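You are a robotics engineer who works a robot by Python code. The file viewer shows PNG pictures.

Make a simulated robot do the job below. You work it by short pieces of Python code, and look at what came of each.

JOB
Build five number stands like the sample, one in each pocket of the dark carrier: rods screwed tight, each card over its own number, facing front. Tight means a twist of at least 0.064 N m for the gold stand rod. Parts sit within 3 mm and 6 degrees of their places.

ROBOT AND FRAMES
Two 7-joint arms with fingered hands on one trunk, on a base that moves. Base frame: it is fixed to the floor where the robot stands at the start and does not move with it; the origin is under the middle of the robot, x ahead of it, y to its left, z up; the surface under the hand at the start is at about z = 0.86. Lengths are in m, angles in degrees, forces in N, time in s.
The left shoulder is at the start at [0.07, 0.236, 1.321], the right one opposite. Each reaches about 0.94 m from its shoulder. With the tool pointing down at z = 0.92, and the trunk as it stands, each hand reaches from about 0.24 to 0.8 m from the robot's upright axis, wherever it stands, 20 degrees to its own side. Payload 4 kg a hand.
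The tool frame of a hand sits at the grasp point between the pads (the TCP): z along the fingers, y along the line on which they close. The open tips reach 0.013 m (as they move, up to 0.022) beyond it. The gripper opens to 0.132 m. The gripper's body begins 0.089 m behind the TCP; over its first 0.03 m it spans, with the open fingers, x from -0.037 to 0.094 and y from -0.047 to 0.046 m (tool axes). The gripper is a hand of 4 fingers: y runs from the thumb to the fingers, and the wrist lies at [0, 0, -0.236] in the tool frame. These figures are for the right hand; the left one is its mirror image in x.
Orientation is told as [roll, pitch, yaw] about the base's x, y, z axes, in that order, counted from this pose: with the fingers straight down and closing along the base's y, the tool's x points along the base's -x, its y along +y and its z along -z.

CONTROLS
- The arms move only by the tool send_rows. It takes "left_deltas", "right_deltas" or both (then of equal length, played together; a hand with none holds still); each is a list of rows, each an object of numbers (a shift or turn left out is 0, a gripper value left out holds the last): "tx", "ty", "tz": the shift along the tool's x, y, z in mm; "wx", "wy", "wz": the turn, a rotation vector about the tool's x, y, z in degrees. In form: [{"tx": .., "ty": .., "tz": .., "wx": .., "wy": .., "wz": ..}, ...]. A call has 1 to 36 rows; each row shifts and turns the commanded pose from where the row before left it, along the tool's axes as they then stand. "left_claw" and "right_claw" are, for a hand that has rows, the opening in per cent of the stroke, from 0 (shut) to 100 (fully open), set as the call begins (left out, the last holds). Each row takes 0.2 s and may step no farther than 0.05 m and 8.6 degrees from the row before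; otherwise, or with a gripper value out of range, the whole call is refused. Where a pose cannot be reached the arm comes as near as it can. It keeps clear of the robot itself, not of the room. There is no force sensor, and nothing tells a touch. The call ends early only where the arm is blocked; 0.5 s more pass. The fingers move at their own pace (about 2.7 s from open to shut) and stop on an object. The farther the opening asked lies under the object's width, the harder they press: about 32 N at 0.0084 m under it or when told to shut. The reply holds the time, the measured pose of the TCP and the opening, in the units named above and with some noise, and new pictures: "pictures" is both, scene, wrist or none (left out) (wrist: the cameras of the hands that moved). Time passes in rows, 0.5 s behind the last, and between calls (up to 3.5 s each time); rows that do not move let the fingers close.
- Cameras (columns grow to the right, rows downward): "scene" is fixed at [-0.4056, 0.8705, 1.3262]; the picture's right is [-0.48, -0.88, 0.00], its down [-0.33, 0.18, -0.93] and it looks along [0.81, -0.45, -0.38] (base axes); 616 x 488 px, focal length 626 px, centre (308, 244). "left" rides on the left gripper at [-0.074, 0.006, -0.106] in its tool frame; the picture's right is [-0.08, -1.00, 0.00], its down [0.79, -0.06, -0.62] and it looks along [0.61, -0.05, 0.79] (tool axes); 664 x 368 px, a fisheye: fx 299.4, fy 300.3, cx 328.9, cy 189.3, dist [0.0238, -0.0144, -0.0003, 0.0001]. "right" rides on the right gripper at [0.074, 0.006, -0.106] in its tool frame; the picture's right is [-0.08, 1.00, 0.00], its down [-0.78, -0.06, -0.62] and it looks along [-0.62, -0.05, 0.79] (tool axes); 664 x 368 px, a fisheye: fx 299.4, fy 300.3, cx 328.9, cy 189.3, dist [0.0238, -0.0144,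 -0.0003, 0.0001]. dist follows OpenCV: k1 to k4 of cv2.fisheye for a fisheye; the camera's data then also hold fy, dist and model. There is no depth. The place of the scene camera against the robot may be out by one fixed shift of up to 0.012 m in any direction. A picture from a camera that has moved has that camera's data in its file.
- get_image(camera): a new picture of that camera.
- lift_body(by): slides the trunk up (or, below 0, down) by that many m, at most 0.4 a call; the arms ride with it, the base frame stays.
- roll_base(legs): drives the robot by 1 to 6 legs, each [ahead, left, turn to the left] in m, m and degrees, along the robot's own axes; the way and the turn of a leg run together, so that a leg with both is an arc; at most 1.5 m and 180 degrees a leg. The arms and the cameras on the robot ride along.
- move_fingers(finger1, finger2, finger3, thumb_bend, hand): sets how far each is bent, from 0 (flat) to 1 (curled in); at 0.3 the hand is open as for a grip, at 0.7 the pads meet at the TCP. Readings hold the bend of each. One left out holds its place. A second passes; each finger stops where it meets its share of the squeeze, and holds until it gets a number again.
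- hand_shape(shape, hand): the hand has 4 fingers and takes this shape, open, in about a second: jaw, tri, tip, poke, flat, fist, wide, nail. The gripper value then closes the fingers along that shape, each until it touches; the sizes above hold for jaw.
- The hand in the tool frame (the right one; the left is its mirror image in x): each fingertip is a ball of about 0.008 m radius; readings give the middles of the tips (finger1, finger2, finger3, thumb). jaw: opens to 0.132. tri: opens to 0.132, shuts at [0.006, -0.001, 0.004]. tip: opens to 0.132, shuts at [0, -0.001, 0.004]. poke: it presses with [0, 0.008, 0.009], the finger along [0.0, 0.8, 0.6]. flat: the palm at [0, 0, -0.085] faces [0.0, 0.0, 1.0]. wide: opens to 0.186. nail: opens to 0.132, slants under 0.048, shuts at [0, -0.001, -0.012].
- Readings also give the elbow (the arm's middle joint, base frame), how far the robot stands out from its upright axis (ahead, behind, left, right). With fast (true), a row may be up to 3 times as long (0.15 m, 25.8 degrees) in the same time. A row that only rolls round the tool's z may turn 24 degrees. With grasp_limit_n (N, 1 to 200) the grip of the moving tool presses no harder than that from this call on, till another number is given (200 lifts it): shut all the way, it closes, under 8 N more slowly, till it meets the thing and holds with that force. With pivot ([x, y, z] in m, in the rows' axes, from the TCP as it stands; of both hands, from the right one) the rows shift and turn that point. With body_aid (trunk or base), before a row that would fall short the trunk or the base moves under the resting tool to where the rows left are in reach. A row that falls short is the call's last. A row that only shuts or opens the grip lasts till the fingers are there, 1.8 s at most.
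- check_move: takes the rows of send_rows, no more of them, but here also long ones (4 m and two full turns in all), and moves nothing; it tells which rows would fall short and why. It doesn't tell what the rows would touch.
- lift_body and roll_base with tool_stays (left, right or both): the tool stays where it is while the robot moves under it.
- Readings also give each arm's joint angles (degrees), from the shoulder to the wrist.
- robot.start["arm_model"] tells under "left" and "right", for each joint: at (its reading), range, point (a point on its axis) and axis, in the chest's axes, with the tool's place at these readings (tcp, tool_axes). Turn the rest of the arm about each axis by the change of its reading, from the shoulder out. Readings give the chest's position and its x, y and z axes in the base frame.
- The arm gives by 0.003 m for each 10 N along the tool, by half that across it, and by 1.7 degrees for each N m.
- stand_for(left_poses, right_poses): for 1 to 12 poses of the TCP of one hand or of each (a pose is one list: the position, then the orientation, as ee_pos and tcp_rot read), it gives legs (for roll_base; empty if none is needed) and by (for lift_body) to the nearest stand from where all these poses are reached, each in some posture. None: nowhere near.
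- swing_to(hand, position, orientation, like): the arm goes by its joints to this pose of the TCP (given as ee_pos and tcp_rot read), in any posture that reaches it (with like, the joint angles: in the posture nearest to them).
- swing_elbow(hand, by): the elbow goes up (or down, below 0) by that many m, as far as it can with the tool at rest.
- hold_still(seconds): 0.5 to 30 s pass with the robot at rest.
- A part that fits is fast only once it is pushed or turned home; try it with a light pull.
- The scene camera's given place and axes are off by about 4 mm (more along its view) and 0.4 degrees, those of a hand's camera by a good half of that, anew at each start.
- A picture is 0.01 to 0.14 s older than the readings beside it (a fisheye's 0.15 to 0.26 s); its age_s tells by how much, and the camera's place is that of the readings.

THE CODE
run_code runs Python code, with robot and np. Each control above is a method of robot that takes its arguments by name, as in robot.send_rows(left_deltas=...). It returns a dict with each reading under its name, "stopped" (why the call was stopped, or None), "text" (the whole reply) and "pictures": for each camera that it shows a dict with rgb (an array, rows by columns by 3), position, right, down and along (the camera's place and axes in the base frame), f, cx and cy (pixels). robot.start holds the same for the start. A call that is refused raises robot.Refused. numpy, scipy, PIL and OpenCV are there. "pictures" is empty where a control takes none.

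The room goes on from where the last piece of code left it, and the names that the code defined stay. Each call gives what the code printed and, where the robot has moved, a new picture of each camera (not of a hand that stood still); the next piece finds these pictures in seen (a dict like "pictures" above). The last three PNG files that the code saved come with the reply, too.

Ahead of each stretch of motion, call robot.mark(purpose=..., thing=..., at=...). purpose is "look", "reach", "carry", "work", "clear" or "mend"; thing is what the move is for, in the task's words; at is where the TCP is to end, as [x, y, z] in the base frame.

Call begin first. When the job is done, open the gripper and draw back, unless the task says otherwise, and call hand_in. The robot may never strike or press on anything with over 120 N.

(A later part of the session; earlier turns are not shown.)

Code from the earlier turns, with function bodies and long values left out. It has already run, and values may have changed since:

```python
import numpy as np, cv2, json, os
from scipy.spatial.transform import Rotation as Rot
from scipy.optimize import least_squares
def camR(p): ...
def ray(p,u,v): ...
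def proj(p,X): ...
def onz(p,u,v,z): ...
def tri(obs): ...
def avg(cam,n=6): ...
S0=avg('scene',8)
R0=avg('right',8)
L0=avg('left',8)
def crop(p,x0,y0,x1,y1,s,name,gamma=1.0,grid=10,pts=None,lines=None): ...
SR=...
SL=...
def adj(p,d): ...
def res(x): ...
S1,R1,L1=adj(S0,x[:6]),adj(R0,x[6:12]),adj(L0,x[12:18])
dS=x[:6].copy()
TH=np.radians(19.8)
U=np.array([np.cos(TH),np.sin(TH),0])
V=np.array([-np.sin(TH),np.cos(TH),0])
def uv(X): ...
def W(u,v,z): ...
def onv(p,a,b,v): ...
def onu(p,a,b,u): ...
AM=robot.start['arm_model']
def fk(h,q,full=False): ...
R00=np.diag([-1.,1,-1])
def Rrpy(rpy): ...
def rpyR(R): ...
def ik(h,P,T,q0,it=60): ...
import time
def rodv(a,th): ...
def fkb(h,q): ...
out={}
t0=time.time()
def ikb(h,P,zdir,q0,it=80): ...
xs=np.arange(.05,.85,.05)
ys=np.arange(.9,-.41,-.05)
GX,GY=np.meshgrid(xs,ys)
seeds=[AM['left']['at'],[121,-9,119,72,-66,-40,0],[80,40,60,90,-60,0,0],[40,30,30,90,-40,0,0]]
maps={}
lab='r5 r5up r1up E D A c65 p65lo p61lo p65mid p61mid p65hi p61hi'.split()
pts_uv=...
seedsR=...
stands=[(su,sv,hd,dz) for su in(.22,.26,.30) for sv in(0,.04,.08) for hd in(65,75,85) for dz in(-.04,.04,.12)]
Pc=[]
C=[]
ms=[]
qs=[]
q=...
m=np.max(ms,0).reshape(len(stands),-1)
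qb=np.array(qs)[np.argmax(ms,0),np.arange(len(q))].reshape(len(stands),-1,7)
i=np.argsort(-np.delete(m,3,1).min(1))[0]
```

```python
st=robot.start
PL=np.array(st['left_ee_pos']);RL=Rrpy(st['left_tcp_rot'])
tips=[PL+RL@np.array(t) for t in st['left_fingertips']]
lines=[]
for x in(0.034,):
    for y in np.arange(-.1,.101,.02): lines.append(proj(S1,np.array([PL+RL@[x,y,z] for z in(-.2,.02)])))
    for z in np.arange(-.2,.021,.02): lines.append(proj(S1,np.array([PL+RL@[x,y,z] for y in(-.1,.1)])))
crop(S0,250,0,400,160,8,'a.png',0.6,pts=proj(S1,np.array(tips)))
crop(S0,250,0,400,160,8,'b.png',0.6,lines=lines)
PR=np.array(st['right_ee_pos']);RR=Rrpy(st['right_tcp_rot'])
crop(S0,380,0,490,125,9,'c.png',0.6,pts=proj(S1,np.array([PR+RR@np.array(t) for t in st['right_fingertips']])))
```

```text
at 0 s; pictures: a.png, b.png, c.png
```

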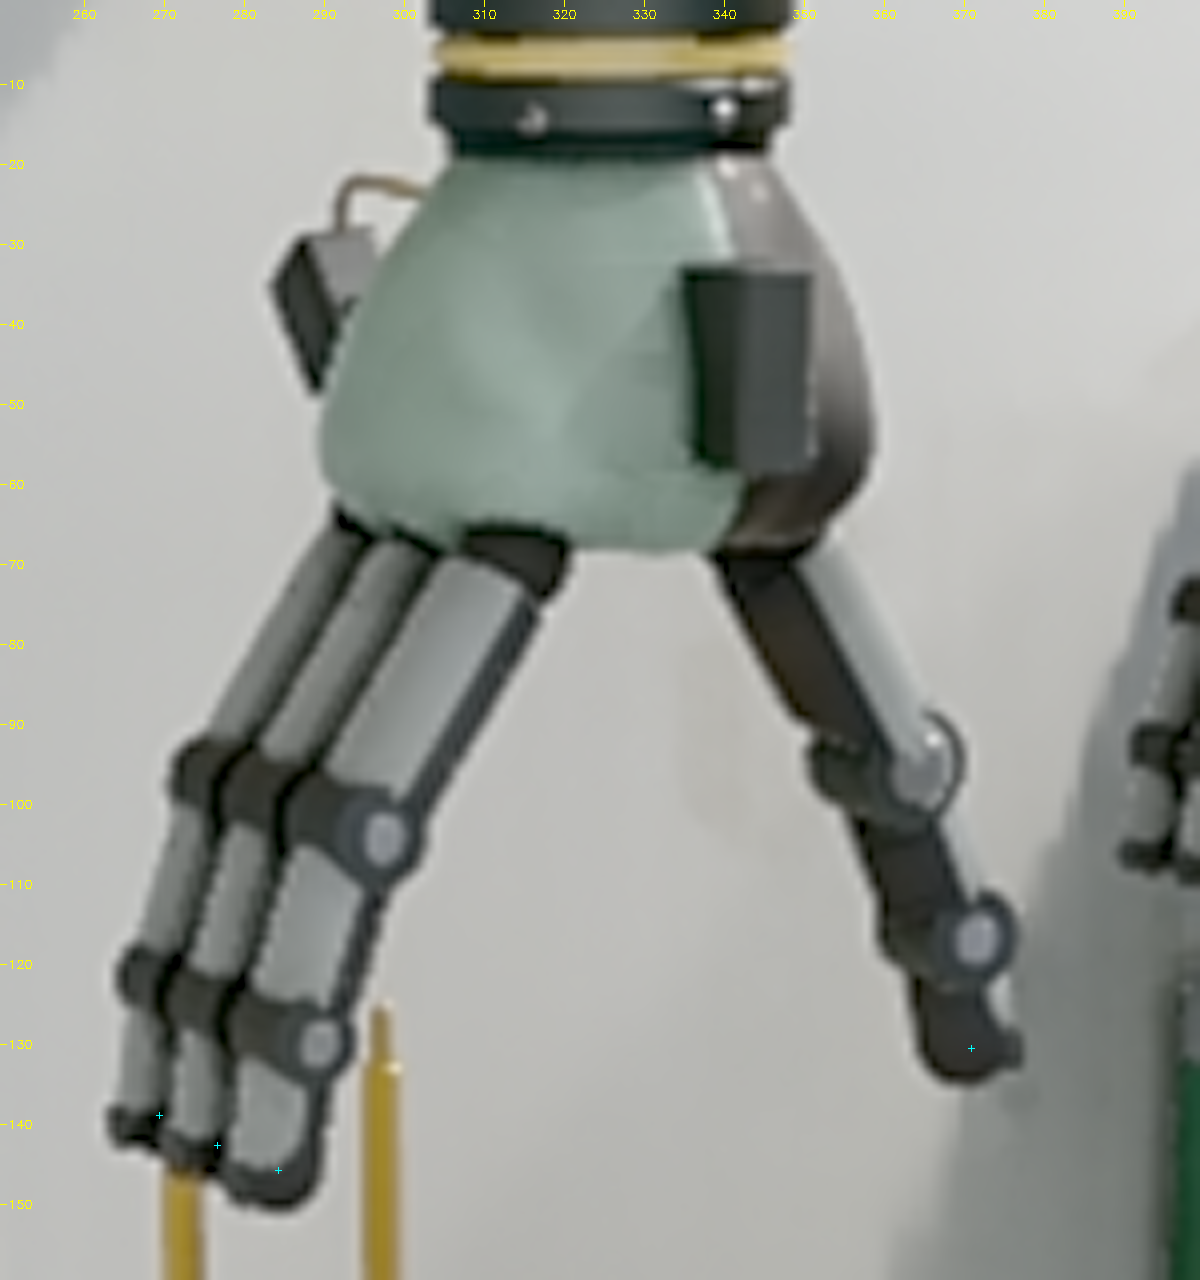

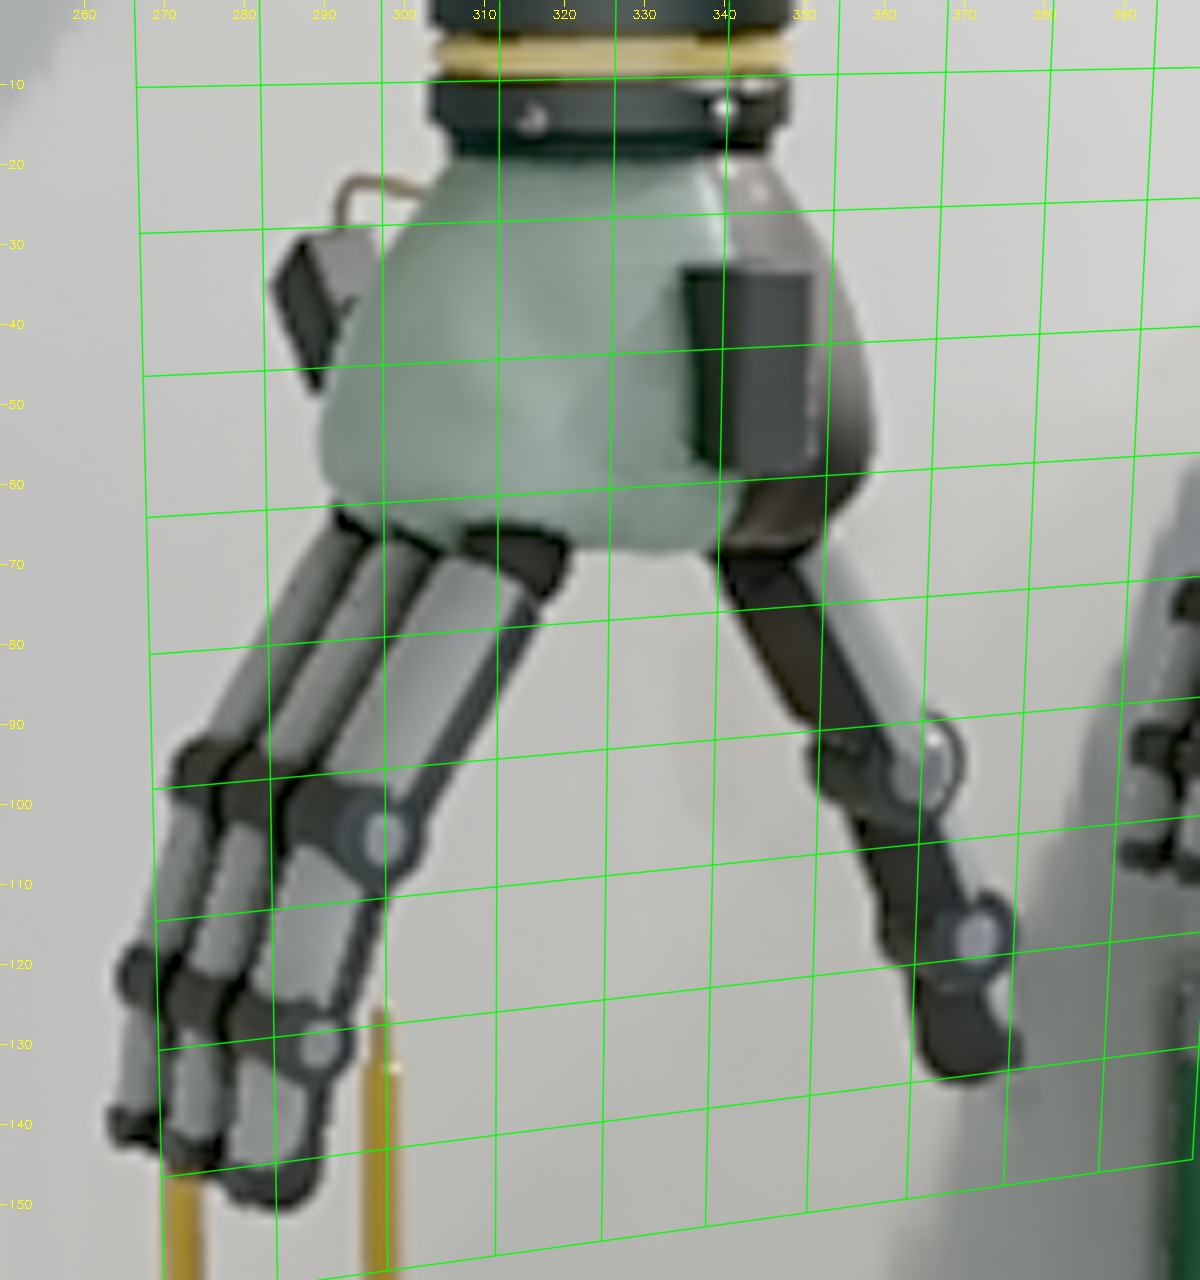

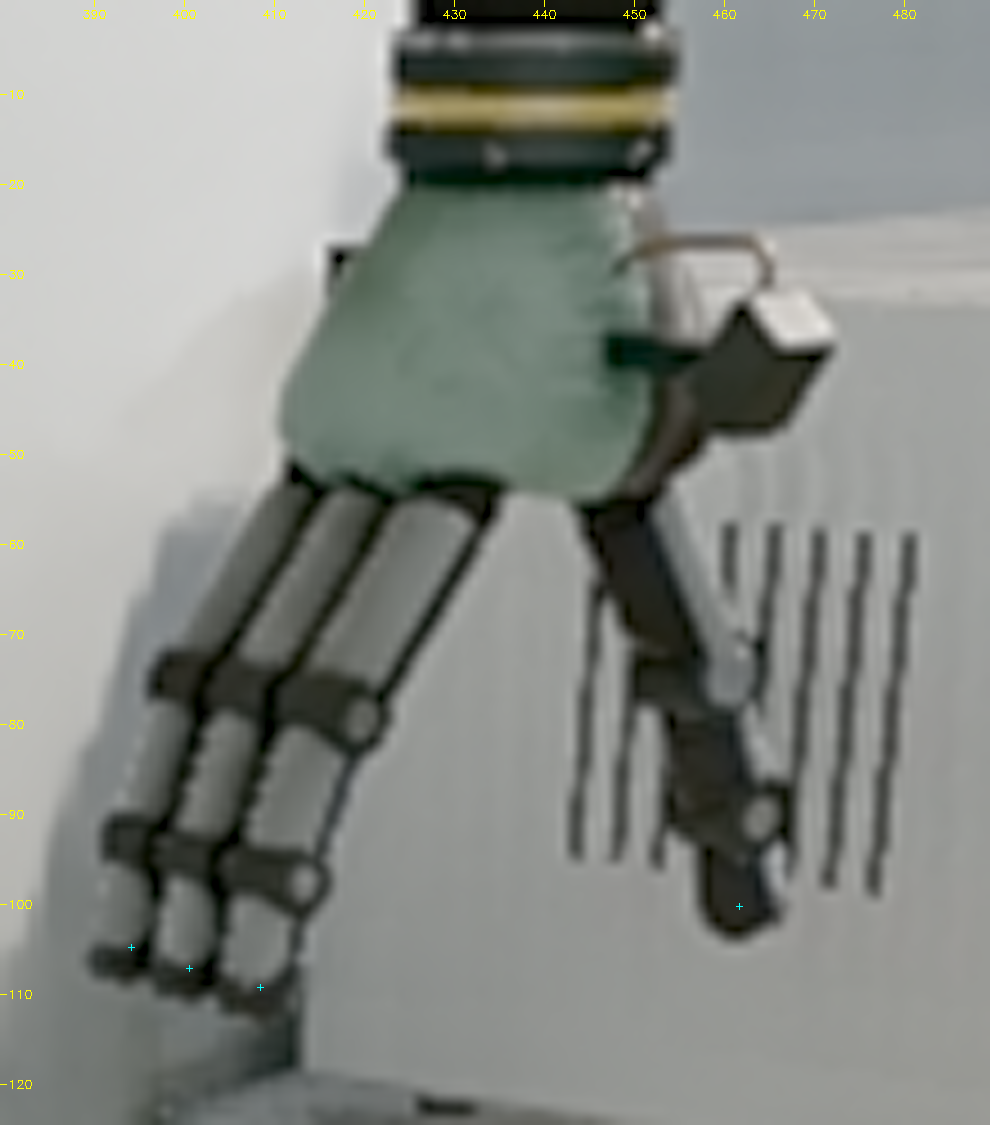

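```python
for k,(a,b) in dict(sTL=(144.5,114),sTR=(180,108.3),sBL=(149.5,163.5),sBR=(183.5,156),clipbot=(168,174),bar=(166.7,161),ringtop=(167,144.3),rodbot=(174.7,256.5)).items(): print(k,uv(onu(S1,a,b,.757)))
LOG=[]
def show(r):
    global last
    last=r;LOG.append({k:v for k,v in r.items() if k!='pictures'})
    P=np.array(r['right_ee_pos']);e=rpyR(Rot.from_euler('z',-TH).as_matrix()@Rrpy(r['right_tcp_rot']))
    print('t',r['clock'],'stop',r['stopped'],'uvz',uv(P),'rpy',np.round(e,1),'gap',r['right_finger_gap'],'q',r['right_joint angles'],'chest',r['chest position'][2])
    return r
c=W(.013,.108,0)
robot.mark(purpose='reach',thing='stand bases in the tray',at=[-0.154,0.661,1.12])
r=show(robot.roll_base(legs=[[float(c[0]-.0036),float(c[1]-.0009),0],[0,0,94.7]]))
print(r['text'])
```

```text
sTL [0.757  0.4011 1.1406]
sTR [0.757  0.3324 1.1402]
sBL [0.757  0.4006 1.0615]
sBR [0.757  0.3325 1.0607]
clipbot [0.757  0.3668 1.0368]
bar [0.757  0.3672 1.059 ]
ringtop [0.757  0.3638 1.0862]
rodbot [0.757  0.3675 0.888 ]
t 5.1 stop None uvz [0.0817 0.6632 1.1199] rpy [-0.2  0.1 74. ] gap 0.1318 q [121.4, -9.4, -119.3, 71.7, -66.6, 40.0, 81.3] chest 1.3211
clock: 5.1
left_ee_pos: [-0.4993, 0.4063, 1.1407]
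left_tcp_rot: [-0.3, 0.0, 93.9]
left_finger_gap: 0.1319
left_shape: jaw
left_bend: [0.3, 0.3, 0.3, 0.3]
left_fingertips: [[-0.0231, 0.0733, 0.0048], [-0.0002, 0.0736, 0.0051], [0.023, 0.074, 0.0042], [0.0003, -0.0754, 0.0042]]
left_joint angles: [13.4, 126.6, -11.8, 130.8, -67.9, 28.8, -141.7]
left_elbow: [-0.548, 0.1227, 1.5251]
right_ee_pos: [-0.1478, 0.6517, 1.1199]
right_tcp_rot: [-0.2, 0.1, 93.8]
right_finger_gap: 0.1318
right_shape: jaw
right_bend: [0.3, 0.3, 0.3, 0.3]
right_fingertips: [[0.0231, 0.0739, 0.0053], [-0.0006, 0.0743, 0.0051], [-0.0228, 0.0732, 0.0042], [0.0003, -0.0743, 0.0043]]
right_joint angles: [121.4, -9.4, -119.3, 71.7, -66.6, 40.0, 81.3]
right_elbow: [0.098, 0.4812, 1.4847]
trunk travel left (down, up): [-0.8, 0.14]
robot x, y, heading: [-0.0316, 0.1039, 94.0]
stands out: [0.602, 0.288, 0.606, 0.298]
chest position: [-0.0316, 0.1086, 1.3211]
chest axes: [[-0.0675, 0.9977, -0.0025], [-0.9977, -0.0675, -0.0026], [-0.0028, 0.0023, 1.0]]
at 5 s; pictures: scene, right, left
```

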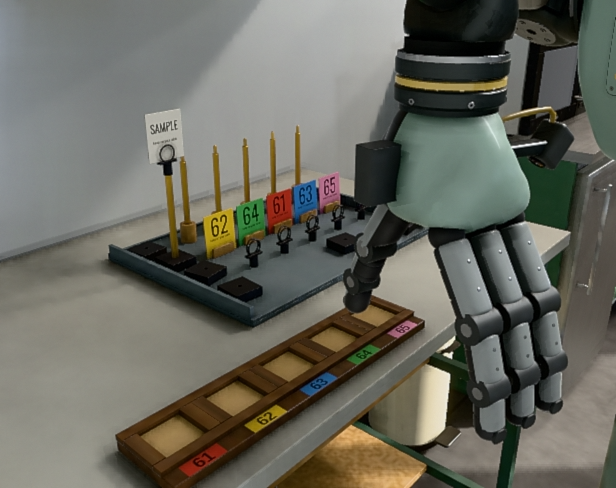

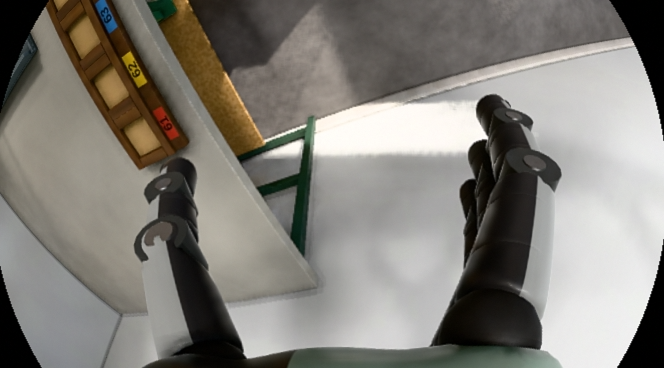

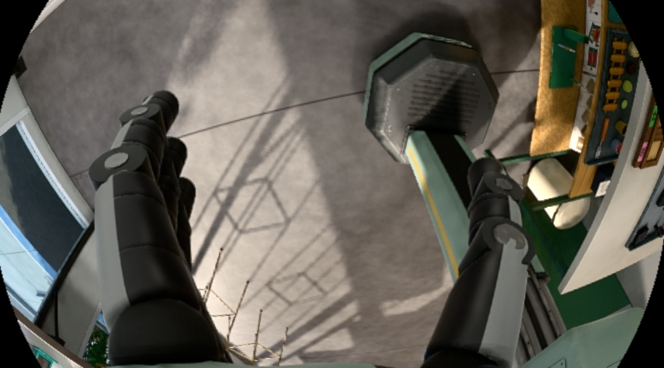

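```python
ps=[robot.get_image(camera='right')['pictures']['right'] for i in range(10)]
print(np.array([p['position'] for p in ps]).std(0),np.array([p['along'] for p in ps]).std(0))
print(ps[0]['position'],ps[1]['position'],ps[2]['position'])
S2=avg('scene',8);R2=avg('right',8);L2=avg('left',6)
P=np.array(last['right_ee_pos']);Rm=Rrpy(last['right_tcp_rot'])
print('cam in tool',Rm.T@(R2['position']-P),Rm.T@camR(R2)); print(RR.T@(R0['position']-PR),RR.T@camR(R0))
tp=np.array([P+Rm@np.array(t) for t in last['right_fingertips']])
crop(S2,330,200,580,460,5,'a.png',0.6,pts=proj(adj(S2,dS),tp))
crop(R2,20,0,220,200,6,'b.png',0.7)
crop(L2,480,0,664,300,4,'c.png',0.7)
```

```text
[0. 0. 0.] [0. 0. 0.]
[-0.149   0.5785  1.2265] [-0.149   0.5785  1.2265] [-0.149   0.5785  1.2265]
cam in tool [ 0.0731  0.0057 -0.1065] [[-0.0751 -0.7853 -0.6145]
 [ 0.9971 -0.0588 -0.0467]
 [ 0.0005 -0.6163  0.7875]]
[ 0.0749  0.0065 -0.1057] [[-0.0763 -0.7843 -0.6157]
 [ 0.9971 -0.0608 -0.046 ]
 [-0.0014 -0.6173  0.7867]]
at 5 s; pictures: a.png, b.png, c.png
```

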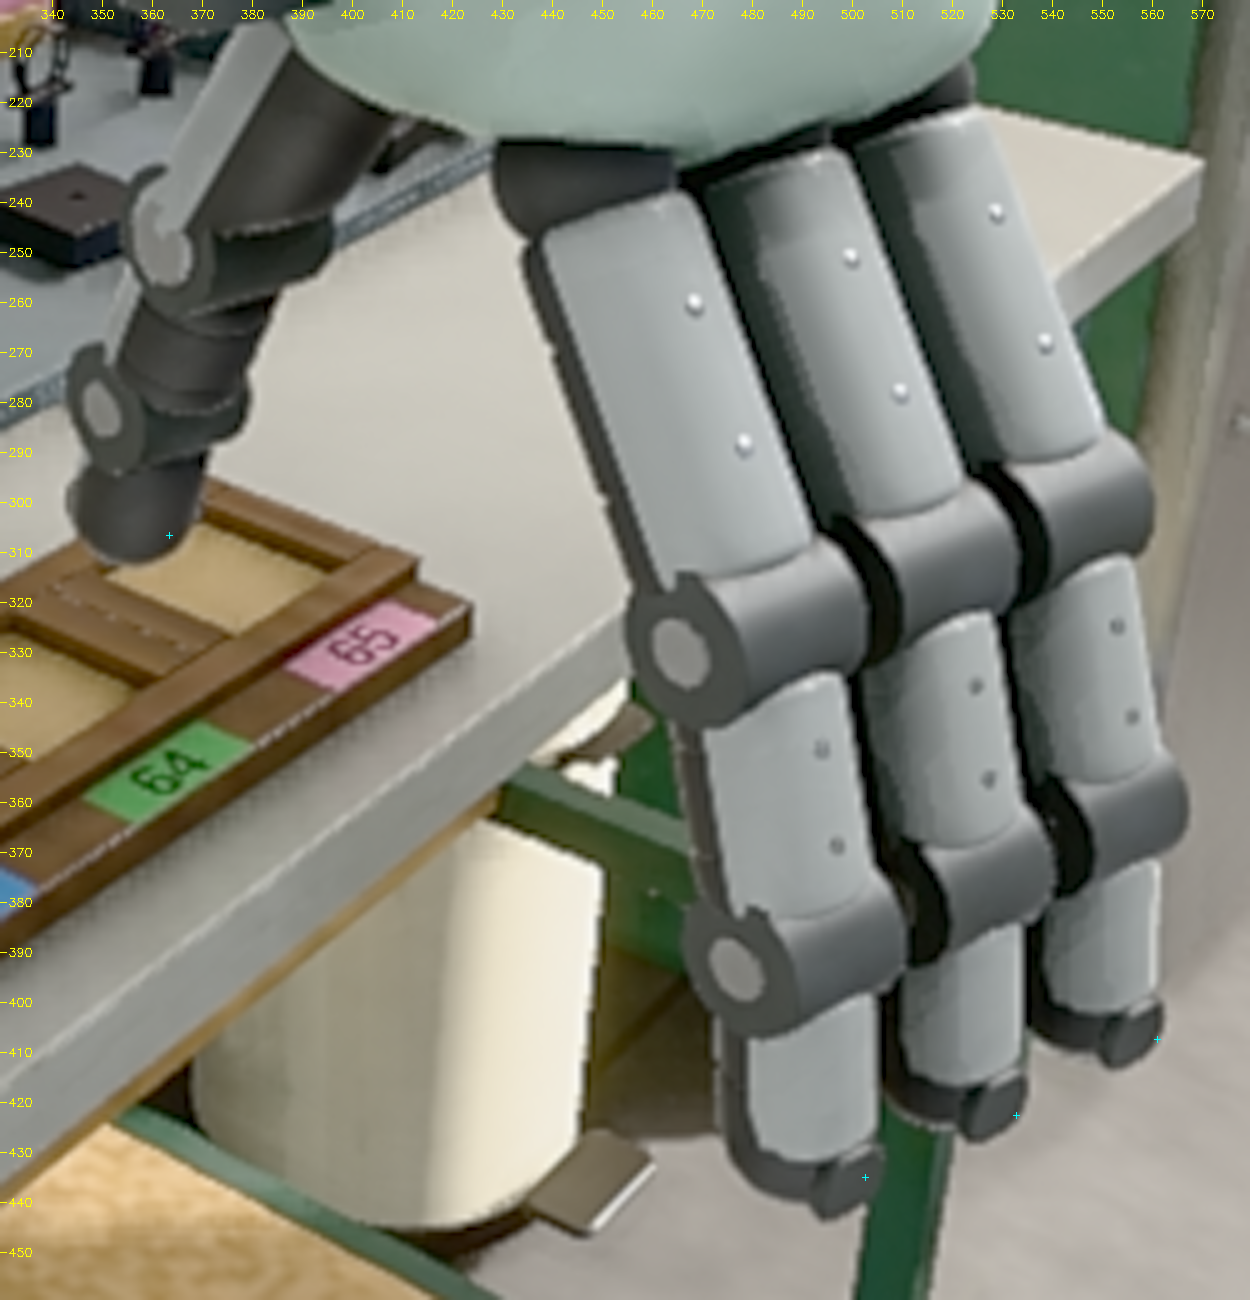

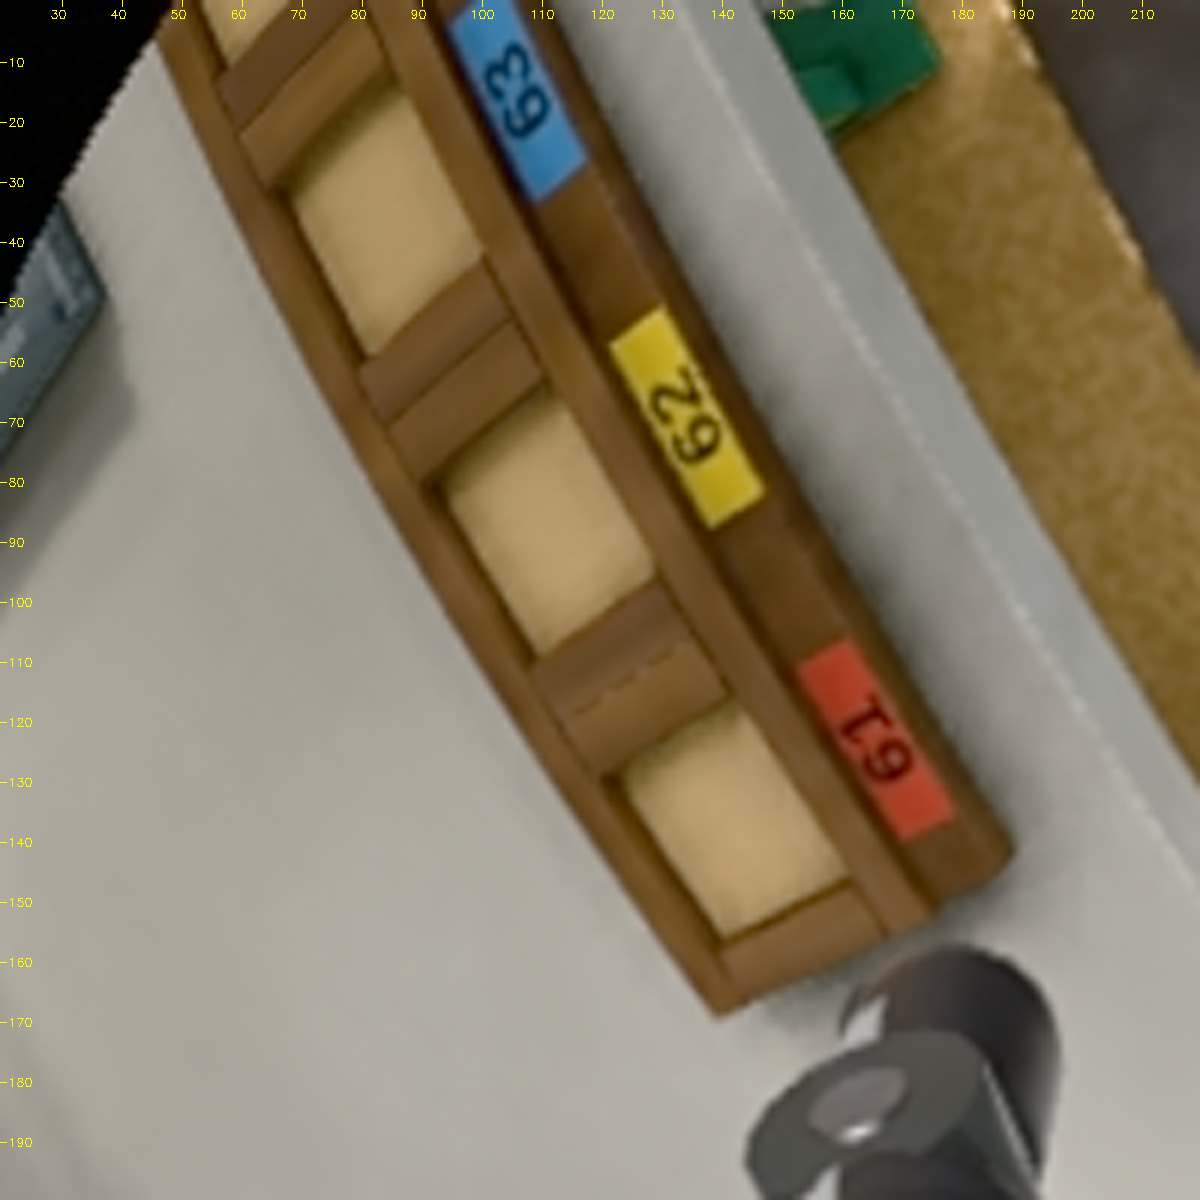

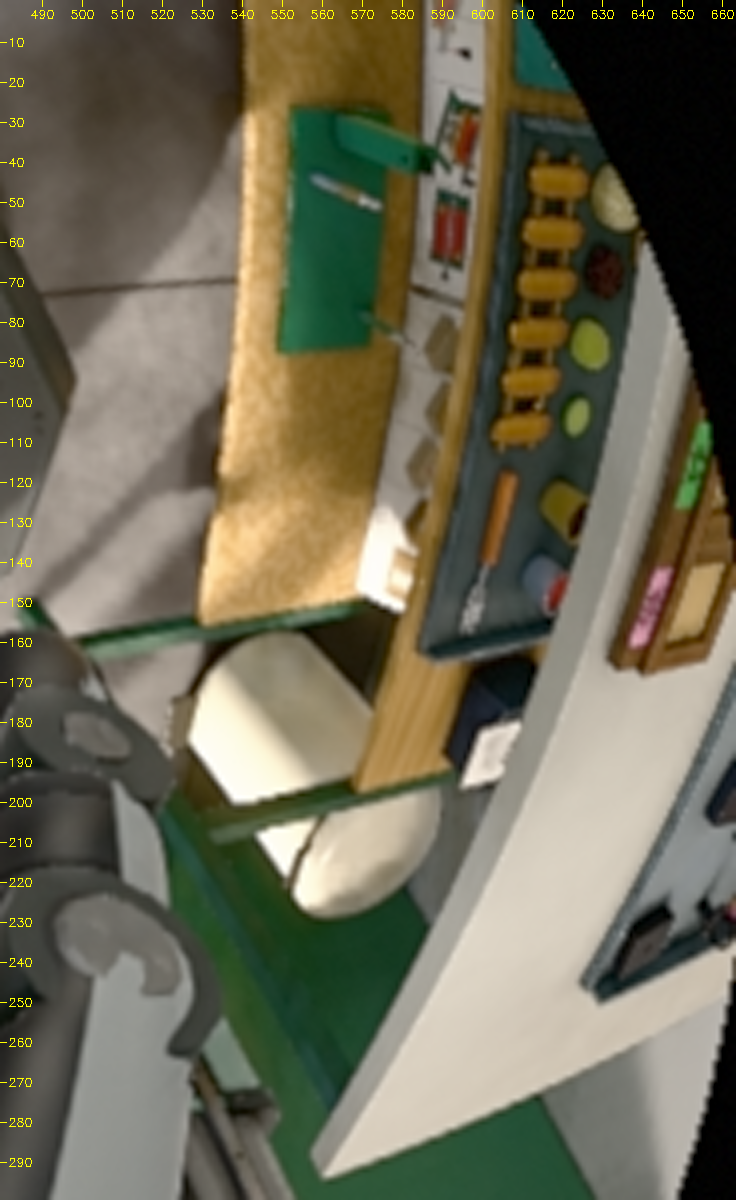

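```python
VIEW={'S':('scene',S0,0),'R0':('right',R0,0),'L0':('left',L0,0),'R2':('right',R2,1),'L2':('left',L2,1)}
OBS=[]
for k,(a,b) in SR.items(): OBS+=[('S',k,a,.4),('R0',k,b,.4)]
for k,(a,b) in SL.items(): OBS+=[('S',k,a,.4),('L0',k,b,.4)]
for k,a,b in [('l63lb',(299,388.5),(109,33.5)),('l62rb',(275.8,404),(121.3,57)),('l62r',(287.3,410.8),(130,50.5)),('l62lb',(243.5,425),(138.3,88)),('l62l',(255,433),(147.2,81.5)),('l61rb',(216.5,442.3),(152.5,110)),('l61r',(227.5,450.3),(161,105.5)),('l61lb',(178,467.5),(171,140)),('l61l',(189,477),(178.8,135.8)),('cbl',(115,434.5),(139.3,169.7))]:
    OBS+=[('S',k,a,.4),('R2',k,b,.4)]
OBS+=[('R2','l63l',(117.5,26.5),.4),('L0','l62r',(212.3,179),.4),('L2','cfr',(632,166.5),.8),('S','tc',(570,232),.6),('L2','tc',(560.5,294),.8)]
CAMT=np.array([.074,.006,-.106]); CAMR=Rot.from_matrix(np.mean([Rm.T@camR(R2),RR.T@camR(R0)],0)).as_matrix()
def toolpose(p):
    R=camR(p)@CAMR.T; R=Rot.from_matrix(R).as_matrix(); return np.array(p['position'])-R@CAMT,R
FIX=[] # known world points seen by the scene camera
P2,Rt2=toolpose(R2);P0,Rt0=toolpose(R0)
ft=np.array(last['right_fingertips'])
for t,px in zip(ft,[(549,396),(521,410.5),(488.7,425),(356,300.5)]): FIX.append((P2+Rt2@t,px,1.5,1))
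FIX+=[(P0+Rt0@ft[3],(461.5,99.7),.7,0),(PL+RL@np.array(st['left_fingertips'][3]),(370.3,128.8),1,0),(tips[2],(283,144.3),1,0)]
GRP=[['hA','hB','hD','hE','Bc1','Bc2','Bc4','Ac1','Ac2'],['r1sh','r2sh','r3sh'],[k for k in set(o[1] for o in OBS) if k[0]=='l'],['c62l','c62r','c64l','c64r','c61l','c65r'],['cbl','cbr']]
def odo(p,e):
    if e is None: return p
    Rz=Rot.from_euler('z',e[2]).as_matrix();q=dict(p)
    q['position']=Rz@np.array(p['position'])+[e[0],e[1],0]
    for k in('right','down','along'): q[k]=Rz@np.array(p[k])
    return q
def BA(sig_odo=(.005,.005,.01),verbose=True):
    global CAL,LM,ODO
    names=sorted(set(o[1] for o in OBS));ns=max(v[2] for v in VIEW.values())
    X0=np.array([tri([(VIEW[o[0]][1],*o[2]) for o in OBS if o[1]==k])[0] for k in names])
    ci={'scene':0,'right':6,'left':12};n0=18+3*ns
    byv={v:(np.array([names.index(o[1]) for o in OBS if o[0]==v]),np.array([o[2] for o in OBS if o[0]==v]),np.array([o[3] for o in OBS if o[0]==v])) for v in VIEW if any(o[0]==v for o in OBS)}
    def res(x,pr=False):
        X=x[n0:].reshape(-1,3);o=[];E=[None]+list(x[18:n0].reshape(-1,3))
        for v,(ix,px,sg) in byv.items():
            c,p,s=VIEW[v];q=odo(adj(p,x[ci[c]:ci[c]+6]),E[s]);d=proj(q,X[ix])-px;o+=list((d/sg[:,None]).ravel())
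            if pr: print(v,len(ix),'rms',np.sqrt((d**2).mean()).round(2),[(names[i],np.round(e,1)) for i,e in zip(ix,d) if np.abs(e).max()>1])
        s=adj(S0,x[:6])
        for Xf,px,sg,sn in FIX:
            if sn: Xf=Rot.from_euler('z',E[sn][2]).apply(Xf)+[E[sn][0],E[sn][1],0]
            d=proj(s,Xf)-px;o+=list(d/sg)
            if pr: print('fix',d.round(1),end=' ')
        o+=list(x[:3]/.007)+list(x[3:6]/np.radians(.3))
        for j in(6,12): o+=list(x[j:j+3]/.0018)+list(x[j+3:j+6]/np.radians(.18))
        o+=list((x[18:n0].reshape(-1,3)/np.array(sig_odo)).ravel())
        for grp in GRP:
            z=np.array([X[names.index(g),2] for g in grp]); o+=list((z-z.mean())/.0003)
        return np.array(o)
    sol=least_squares(res,np.r_[np.zeros(n0),X0.ravel()],x_scale=1e-3,loss='soft_l1',f_scale=2);x=sol.x
    CAL={c:x[i:i+6] for c,i in ci.items()};LM=dict(zip(names,x[n0:].reshape(-1,3)));ODO=[None]+list(x[18:n0].reshape(-1,3))
    if verbose:
        res(x,True);sd=np.sqrt(np.diag(np.linalg.inv(sol.jac.T@sol.jac)))
        print('\ncost',sol.cost,CAL,ODO,'\nsd',sd[:n0])
BA();BA((1e-5,1e-5,1e-5))
for k in('hA','hB','hD','hE','r1sh','r2tip','c62l','l65r','l61l','cbr','cbl','tc'): print(k,uv(LM[k]))
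```

```text
S 39 rms 0.25 []
R0 20 rms 0.15 []
L0 9 rms 0.21 []
R2 11 rms 0.26 []
L2 2 rms 0.69 [('cfr', array([1. , 0.9]))]
fix [-1.2  0.9] fix [-1.2  0.7] fix [ 1.  -2.1] fix [ 1.4 -1.1] fix [-0.6 -0.1] fix [-0.3  0.8] fix [0.3 0.4] 
cost 35.9950640386735 {'scene': array([-0.0123, -0.0021, -0.0013, -0.0083,  0.0032, -0.0046]), 'right': array([-0.0015,  0.    ,  0.0001,  0.0011, -0.0024, -0.0024]), 'left': array([ 0.0004,  0.0007,  0.0016, -0.0007,  0.0037,  0.0019])} [None, array([ 0.0055, -0.0034, -0.0054])] 
sd [0.0024 0.0014 0.0042 0.0014 0.0023 0.0017 0.001  0.0011 0.0011 0.0025 0.002  0.0021 0.0014 0.0014 0.0013 0.0026 0.0024 0.0022 0.0033 0.0018 0.0037]
S 39 rms 0.26 []
R0 20 rms 0.16 []
L0 9 rms 0.21 []
R2 11 rms 0.26 []
L2 2 rms 0.79 [('cfr', array([0.9, 1.3]))]
fix [-1.6  0.8] fix [-1.2  0.6] fix [ 1.5 -2.3] fix [ 2.4 -0.1] fix [-1.2 -0.2] fix [-0.7  0.4] fix [ 0.9 -0.1] 
cost 41.24709700582592 {'scene': array([-0.0104,  0.0003, -0.0137, -0.0087,  0.0004, -0.005 ]), 'right': array([-0.0022, -0.0005, -0.0017,  0.0005, -0.0033, -0.002 ]), 'left': array([-0.0006,  0.0018,  0.0023, -0.0023,  0.0024,  0.0012])} [None, array([ 0., -0., -0.])] 
sd [0.001  0.001  0.0019 0.0014 0.0011 0.0016 0.001  0.001  0.0011 0.0023 0.0018 0.0018 0.0013 0.0015 0.0013 0.0027 0.0021 0.0021 0.     0.     0.    ]
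hA [ 0.5582 -0.0471  0.8834]
hB [0.584  0.1049 0.8834]
hD [0.6791 0.3652 0.8832]
hE [0.8283 0.38   0.8832]
r1sh [0.8331 0.2805 1.0235]
r2tip [0.8348 0.2006 1.0404]
c62l [0.742  0.3144 0.9454]
l65r [0.3166 0.2733 0.8747]
l61l [0.323  0.6854 0.8745]
cbr [0.4189 0.2523 0.881 ]
cbl [0.4256 0.7032 0.8811]
tc [ 0.2966 -0.2699  0.8643]
at 5 s; pictures: none, as the robot has not moved
```

```python
from scipy.spatial.transform import Slerp
def Rd(psi,tx=0,ty=0):
    # tool down, yaw psi against the table; tx,ty = lean about the tool's own x, y
    return Rot.from_euler('z',np.degrees(TH)+psi,degrees=True).as_matrix()@R00@Rot.from_rotvec(np.radians([tx,ty,0])).as_matrix()
def psi_of(R): 
    y=R[:,1]; return np.degrees(np.arctan2(-(y@U),y@V))
def meas():
    return toolpose(robot.get_image(camera='right')['pictures']['right'])
CMD=[P2.copy(),Rd(psi_of(Rt2))]
def plan(wps,vmax=.04,wmax=7.5,blend=.04,acc=.014,vend=None,start=None):
    # wps: list of (P,R); corner-rounded path, trapezoid speed; returns poses per row
    s0=start or CMD
    Ps=[s0[0]]+[np.array(w[0],float) for w in wps];Rs=Rot.from_matrix([s0[1]]+[w[1] for w in wps])
    n=len(Ps);N=400
    d=[max(np.linalg.norm(Ps[i+1]-Ps[i]),np.degrees((Rs[i].inv()*Rs[i+1]).magnitude())*vmax/wmax,1e-6) for i in range(n-1)]
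    s=np.r_[0,np.cumsum(d)];L=s[-1];ss=np.linspace(0,L,N)
    PP=np.array([np.interp(ss,s,np.array(Ps)[:,k]) for k in range(3)]).T
    for i in range(1,n-1):
        b=min(blend,d[i-1]/2,d[i]/2);a0=np.array([np.interp(s[i]-b,s,np.array(Ps)[:,k]) for k in range(3)]);a1=np.array([np.interp(s[i]+b,s,np.array(Ps)[:,k]) for k in range(3)])
        m=np.abs(ss-s[i])<b;t=((ss[m]-s[i]+b)/(2*b))[:,None];PP[m]=(1-t)**2*a0+2*t*(1-t)*Ps[i]+t*t*a1
    sl=Slerp(s,Rs)
    Ta=min(vmax/acc,np.sqrt(L/acc));vp=acc*Ta;T=L/vp+Ta;K=max(1,int(np.ceil(T-1e-6)));tt=np.arange(1,K+1)*T/K
    f=np.where(tt<Ta,.5*acc*tt**2,np.where(tt>T-Ta,L-.5*acc*(T-tt)**2,vp*(tt-Ta/2)));f=np.clip(f,0,L)
    return [(np.array([np.interp(x,ss,PP[:,k]) for k in range(3)]),sl(x).as_matrix()) for x in f]
def torows(poses,start=None):
    P,R=start or CMD;rows=[]
    for Pn,Rn in poses:
        t=R.T@(Pn-P)*1000;w=np.degrees(Rot.from_matrix(R.T@Rn).as_rotvec())
        rows.append({k:round(float(x),4) for k,x in zip(('tx','ty','tz','wx','wy','wz'),np.r_[t,w])});P,R=Pn,Rn
    return rows
def send(poses,claw=None,**kw):
    global M
    for i in range(0,len(poses),36):
        ch=poses[i:i+36];a=dict(right_deltas=torows(ch),**kw)
        if claw is not None and i==0: a['right_claw']=float(claw)
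        r=robot.send_rows(**a);CMD[0],CMD[1]=ch[-1][0].copy(),ch[-1][1].copy()
        show(r)
        if r['stopped'] or 'short' in r['text']: print(r['text']);break
    M=meas();print('  meas',uv(M[0]),'psi',round(psi_of(M[1]),2),'meas-cmd mm',np.round(1000*np.array([(M[0]-CMD[0])@U,(M[0]-CMD[0])@V,(M[0]-CMD[0])[2]]),1),'deg(tool)',np.round(np.degrees(Rot.from_matrix(CMD[1].T@M[1]).as_rotvec()),2))
    return r
def check(poses,start=None):
    if len(poses)>36: poses=[poses[i] for i in np.round(np.linspace(0,len(poses)-1,36)).astype(int)]
    r=robot.check_move(right_deltas=torows(poses,start));print(len(poses),'rows:',r['text']);return r
def mark(p,t,P): robot.mark(purpose=p,thing=t,at=[round(float(x),4) for x in P])
pl=plan([(W(.575,.372,1.0),Rd(90))],vmax=.045)
r=check(pl);print(r.keys())
```

```text
17 rows: every row is in reach
right fingertips at the last pose, as now bent (base frame): [[0.355, 0.496, 0.997], [0.347, 0.518, 0.997], [0.34, 0.539, 0.997], [0.488, 0.568, 0.998]]
dict_keys(['stopped', 'text', 'every row is in reach', 'right fingertips at the last pose, as now bent (base frame)', 'pictures'])
at 5 s; pictures: scene
```

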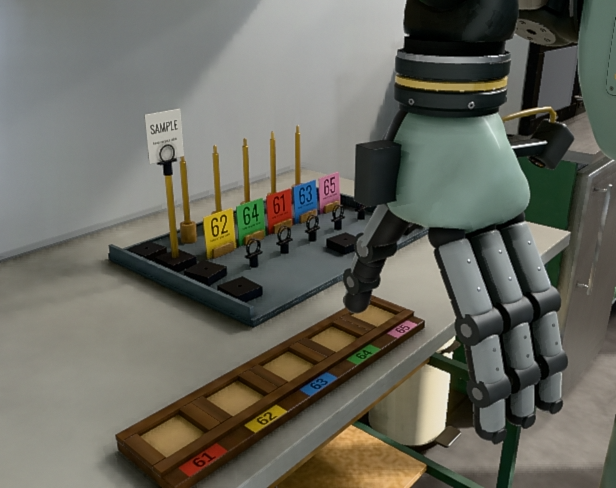

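```python
def cal(p,c='right'): return adj(p,CAL[c])
S1=cal(S0,'scene')
for nm,cs in dict(C=[(217,287),(242,276.3),(261.5,285.5),(241,297)],D=[(184.5,271.5),(204,260),(226,266.5),(208,278)],E=[(128,250),(148,241.5),(166,247.5),(147,255)],S=[(155,258),(177,249.5),(195.5,256.5),(175,265.5)]).items():
    q=np.array([uv(onz(S1,*c,.8833)) for c in cs]);e=np.roll(q,-1,0)-q
    print(nm,q.mean(0),np.linalg.norm(e,axis=1),(np.degrees(np.arctan2(e[:,1],e[:,0]))+45)%90-45)
tg=W(.584,.372,.975)
mark('reach','stand base',W(.587,.372,.891))
r=send(plan([(W(.45,.46,1.04),Rd(86)),(tg,Rd(90))],vmax=.045,blend=.08),claw=52)
print(r['right_fingertips'],r['right_bend'])
```

```text
C [0.5841 0.3731 0.8833] [0.0534 0.0481 0.0492 0.0535] [-0.7069 -2.7747  5.6206  2.275 ]
D [0.676  0.3675 0.8833] [0.0536 0.0493 0.0511 0.0494] [13.2455  8.8787 13.496  11.7703]
E [0.8226 0.3816 0.8833] [0.0484 0.0485 0.0433 0.0452] [ 8.194   5.9791  3.7902 12.3768]
S [0.7525 0.3716 0.8833] [0.0493 0.0495 0.0479 0.0516] [2.2232 2.8141 4.6997 4.4546]
t 9.3 stop None uvz [0.5853 0.3693 0.9774] rpy [-0.1  0.3 89.9] gap 0.068 q [122.5, 80.8, -132.0, 109.4, -79.3, 1.3, 11.0] chest 1.3211
  meas [0.587  0.3709 0.9775] psi 89.76 meas-cmd mm [ 3.  -1.1  2.5] deg(tool) [0.07 0.35 0.24]
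[[0.0235, 0.0419, 0.0047], [0.0, 0.0417, 0.0052], [-0.0236, 0.0425, 0.0053], [0.0002, -0.0441, 0.0028]] [0.49, 0.49, 0.49, 0.5]
at 9 s; pictures: scene, right
```

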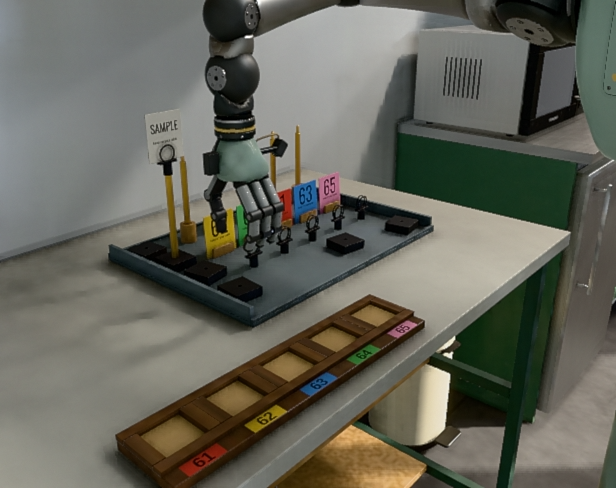

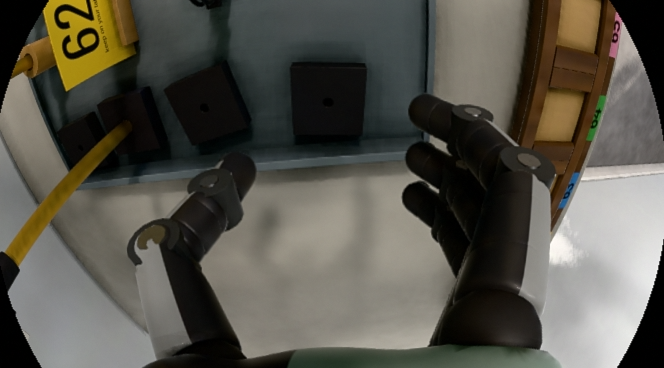

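```python
R3=avg('right',8);S3=avg('scene',6)
crop(R3,0,0,270,200,5,'a.png',0.5)
crop(R3,270,0,664,230,4,'b.png',0.55,20)
crop(S3,130,0,330,260,5,'c.png',0.6)
```

```text
at 9 s; pictures: a.png, b.png, c.png
```

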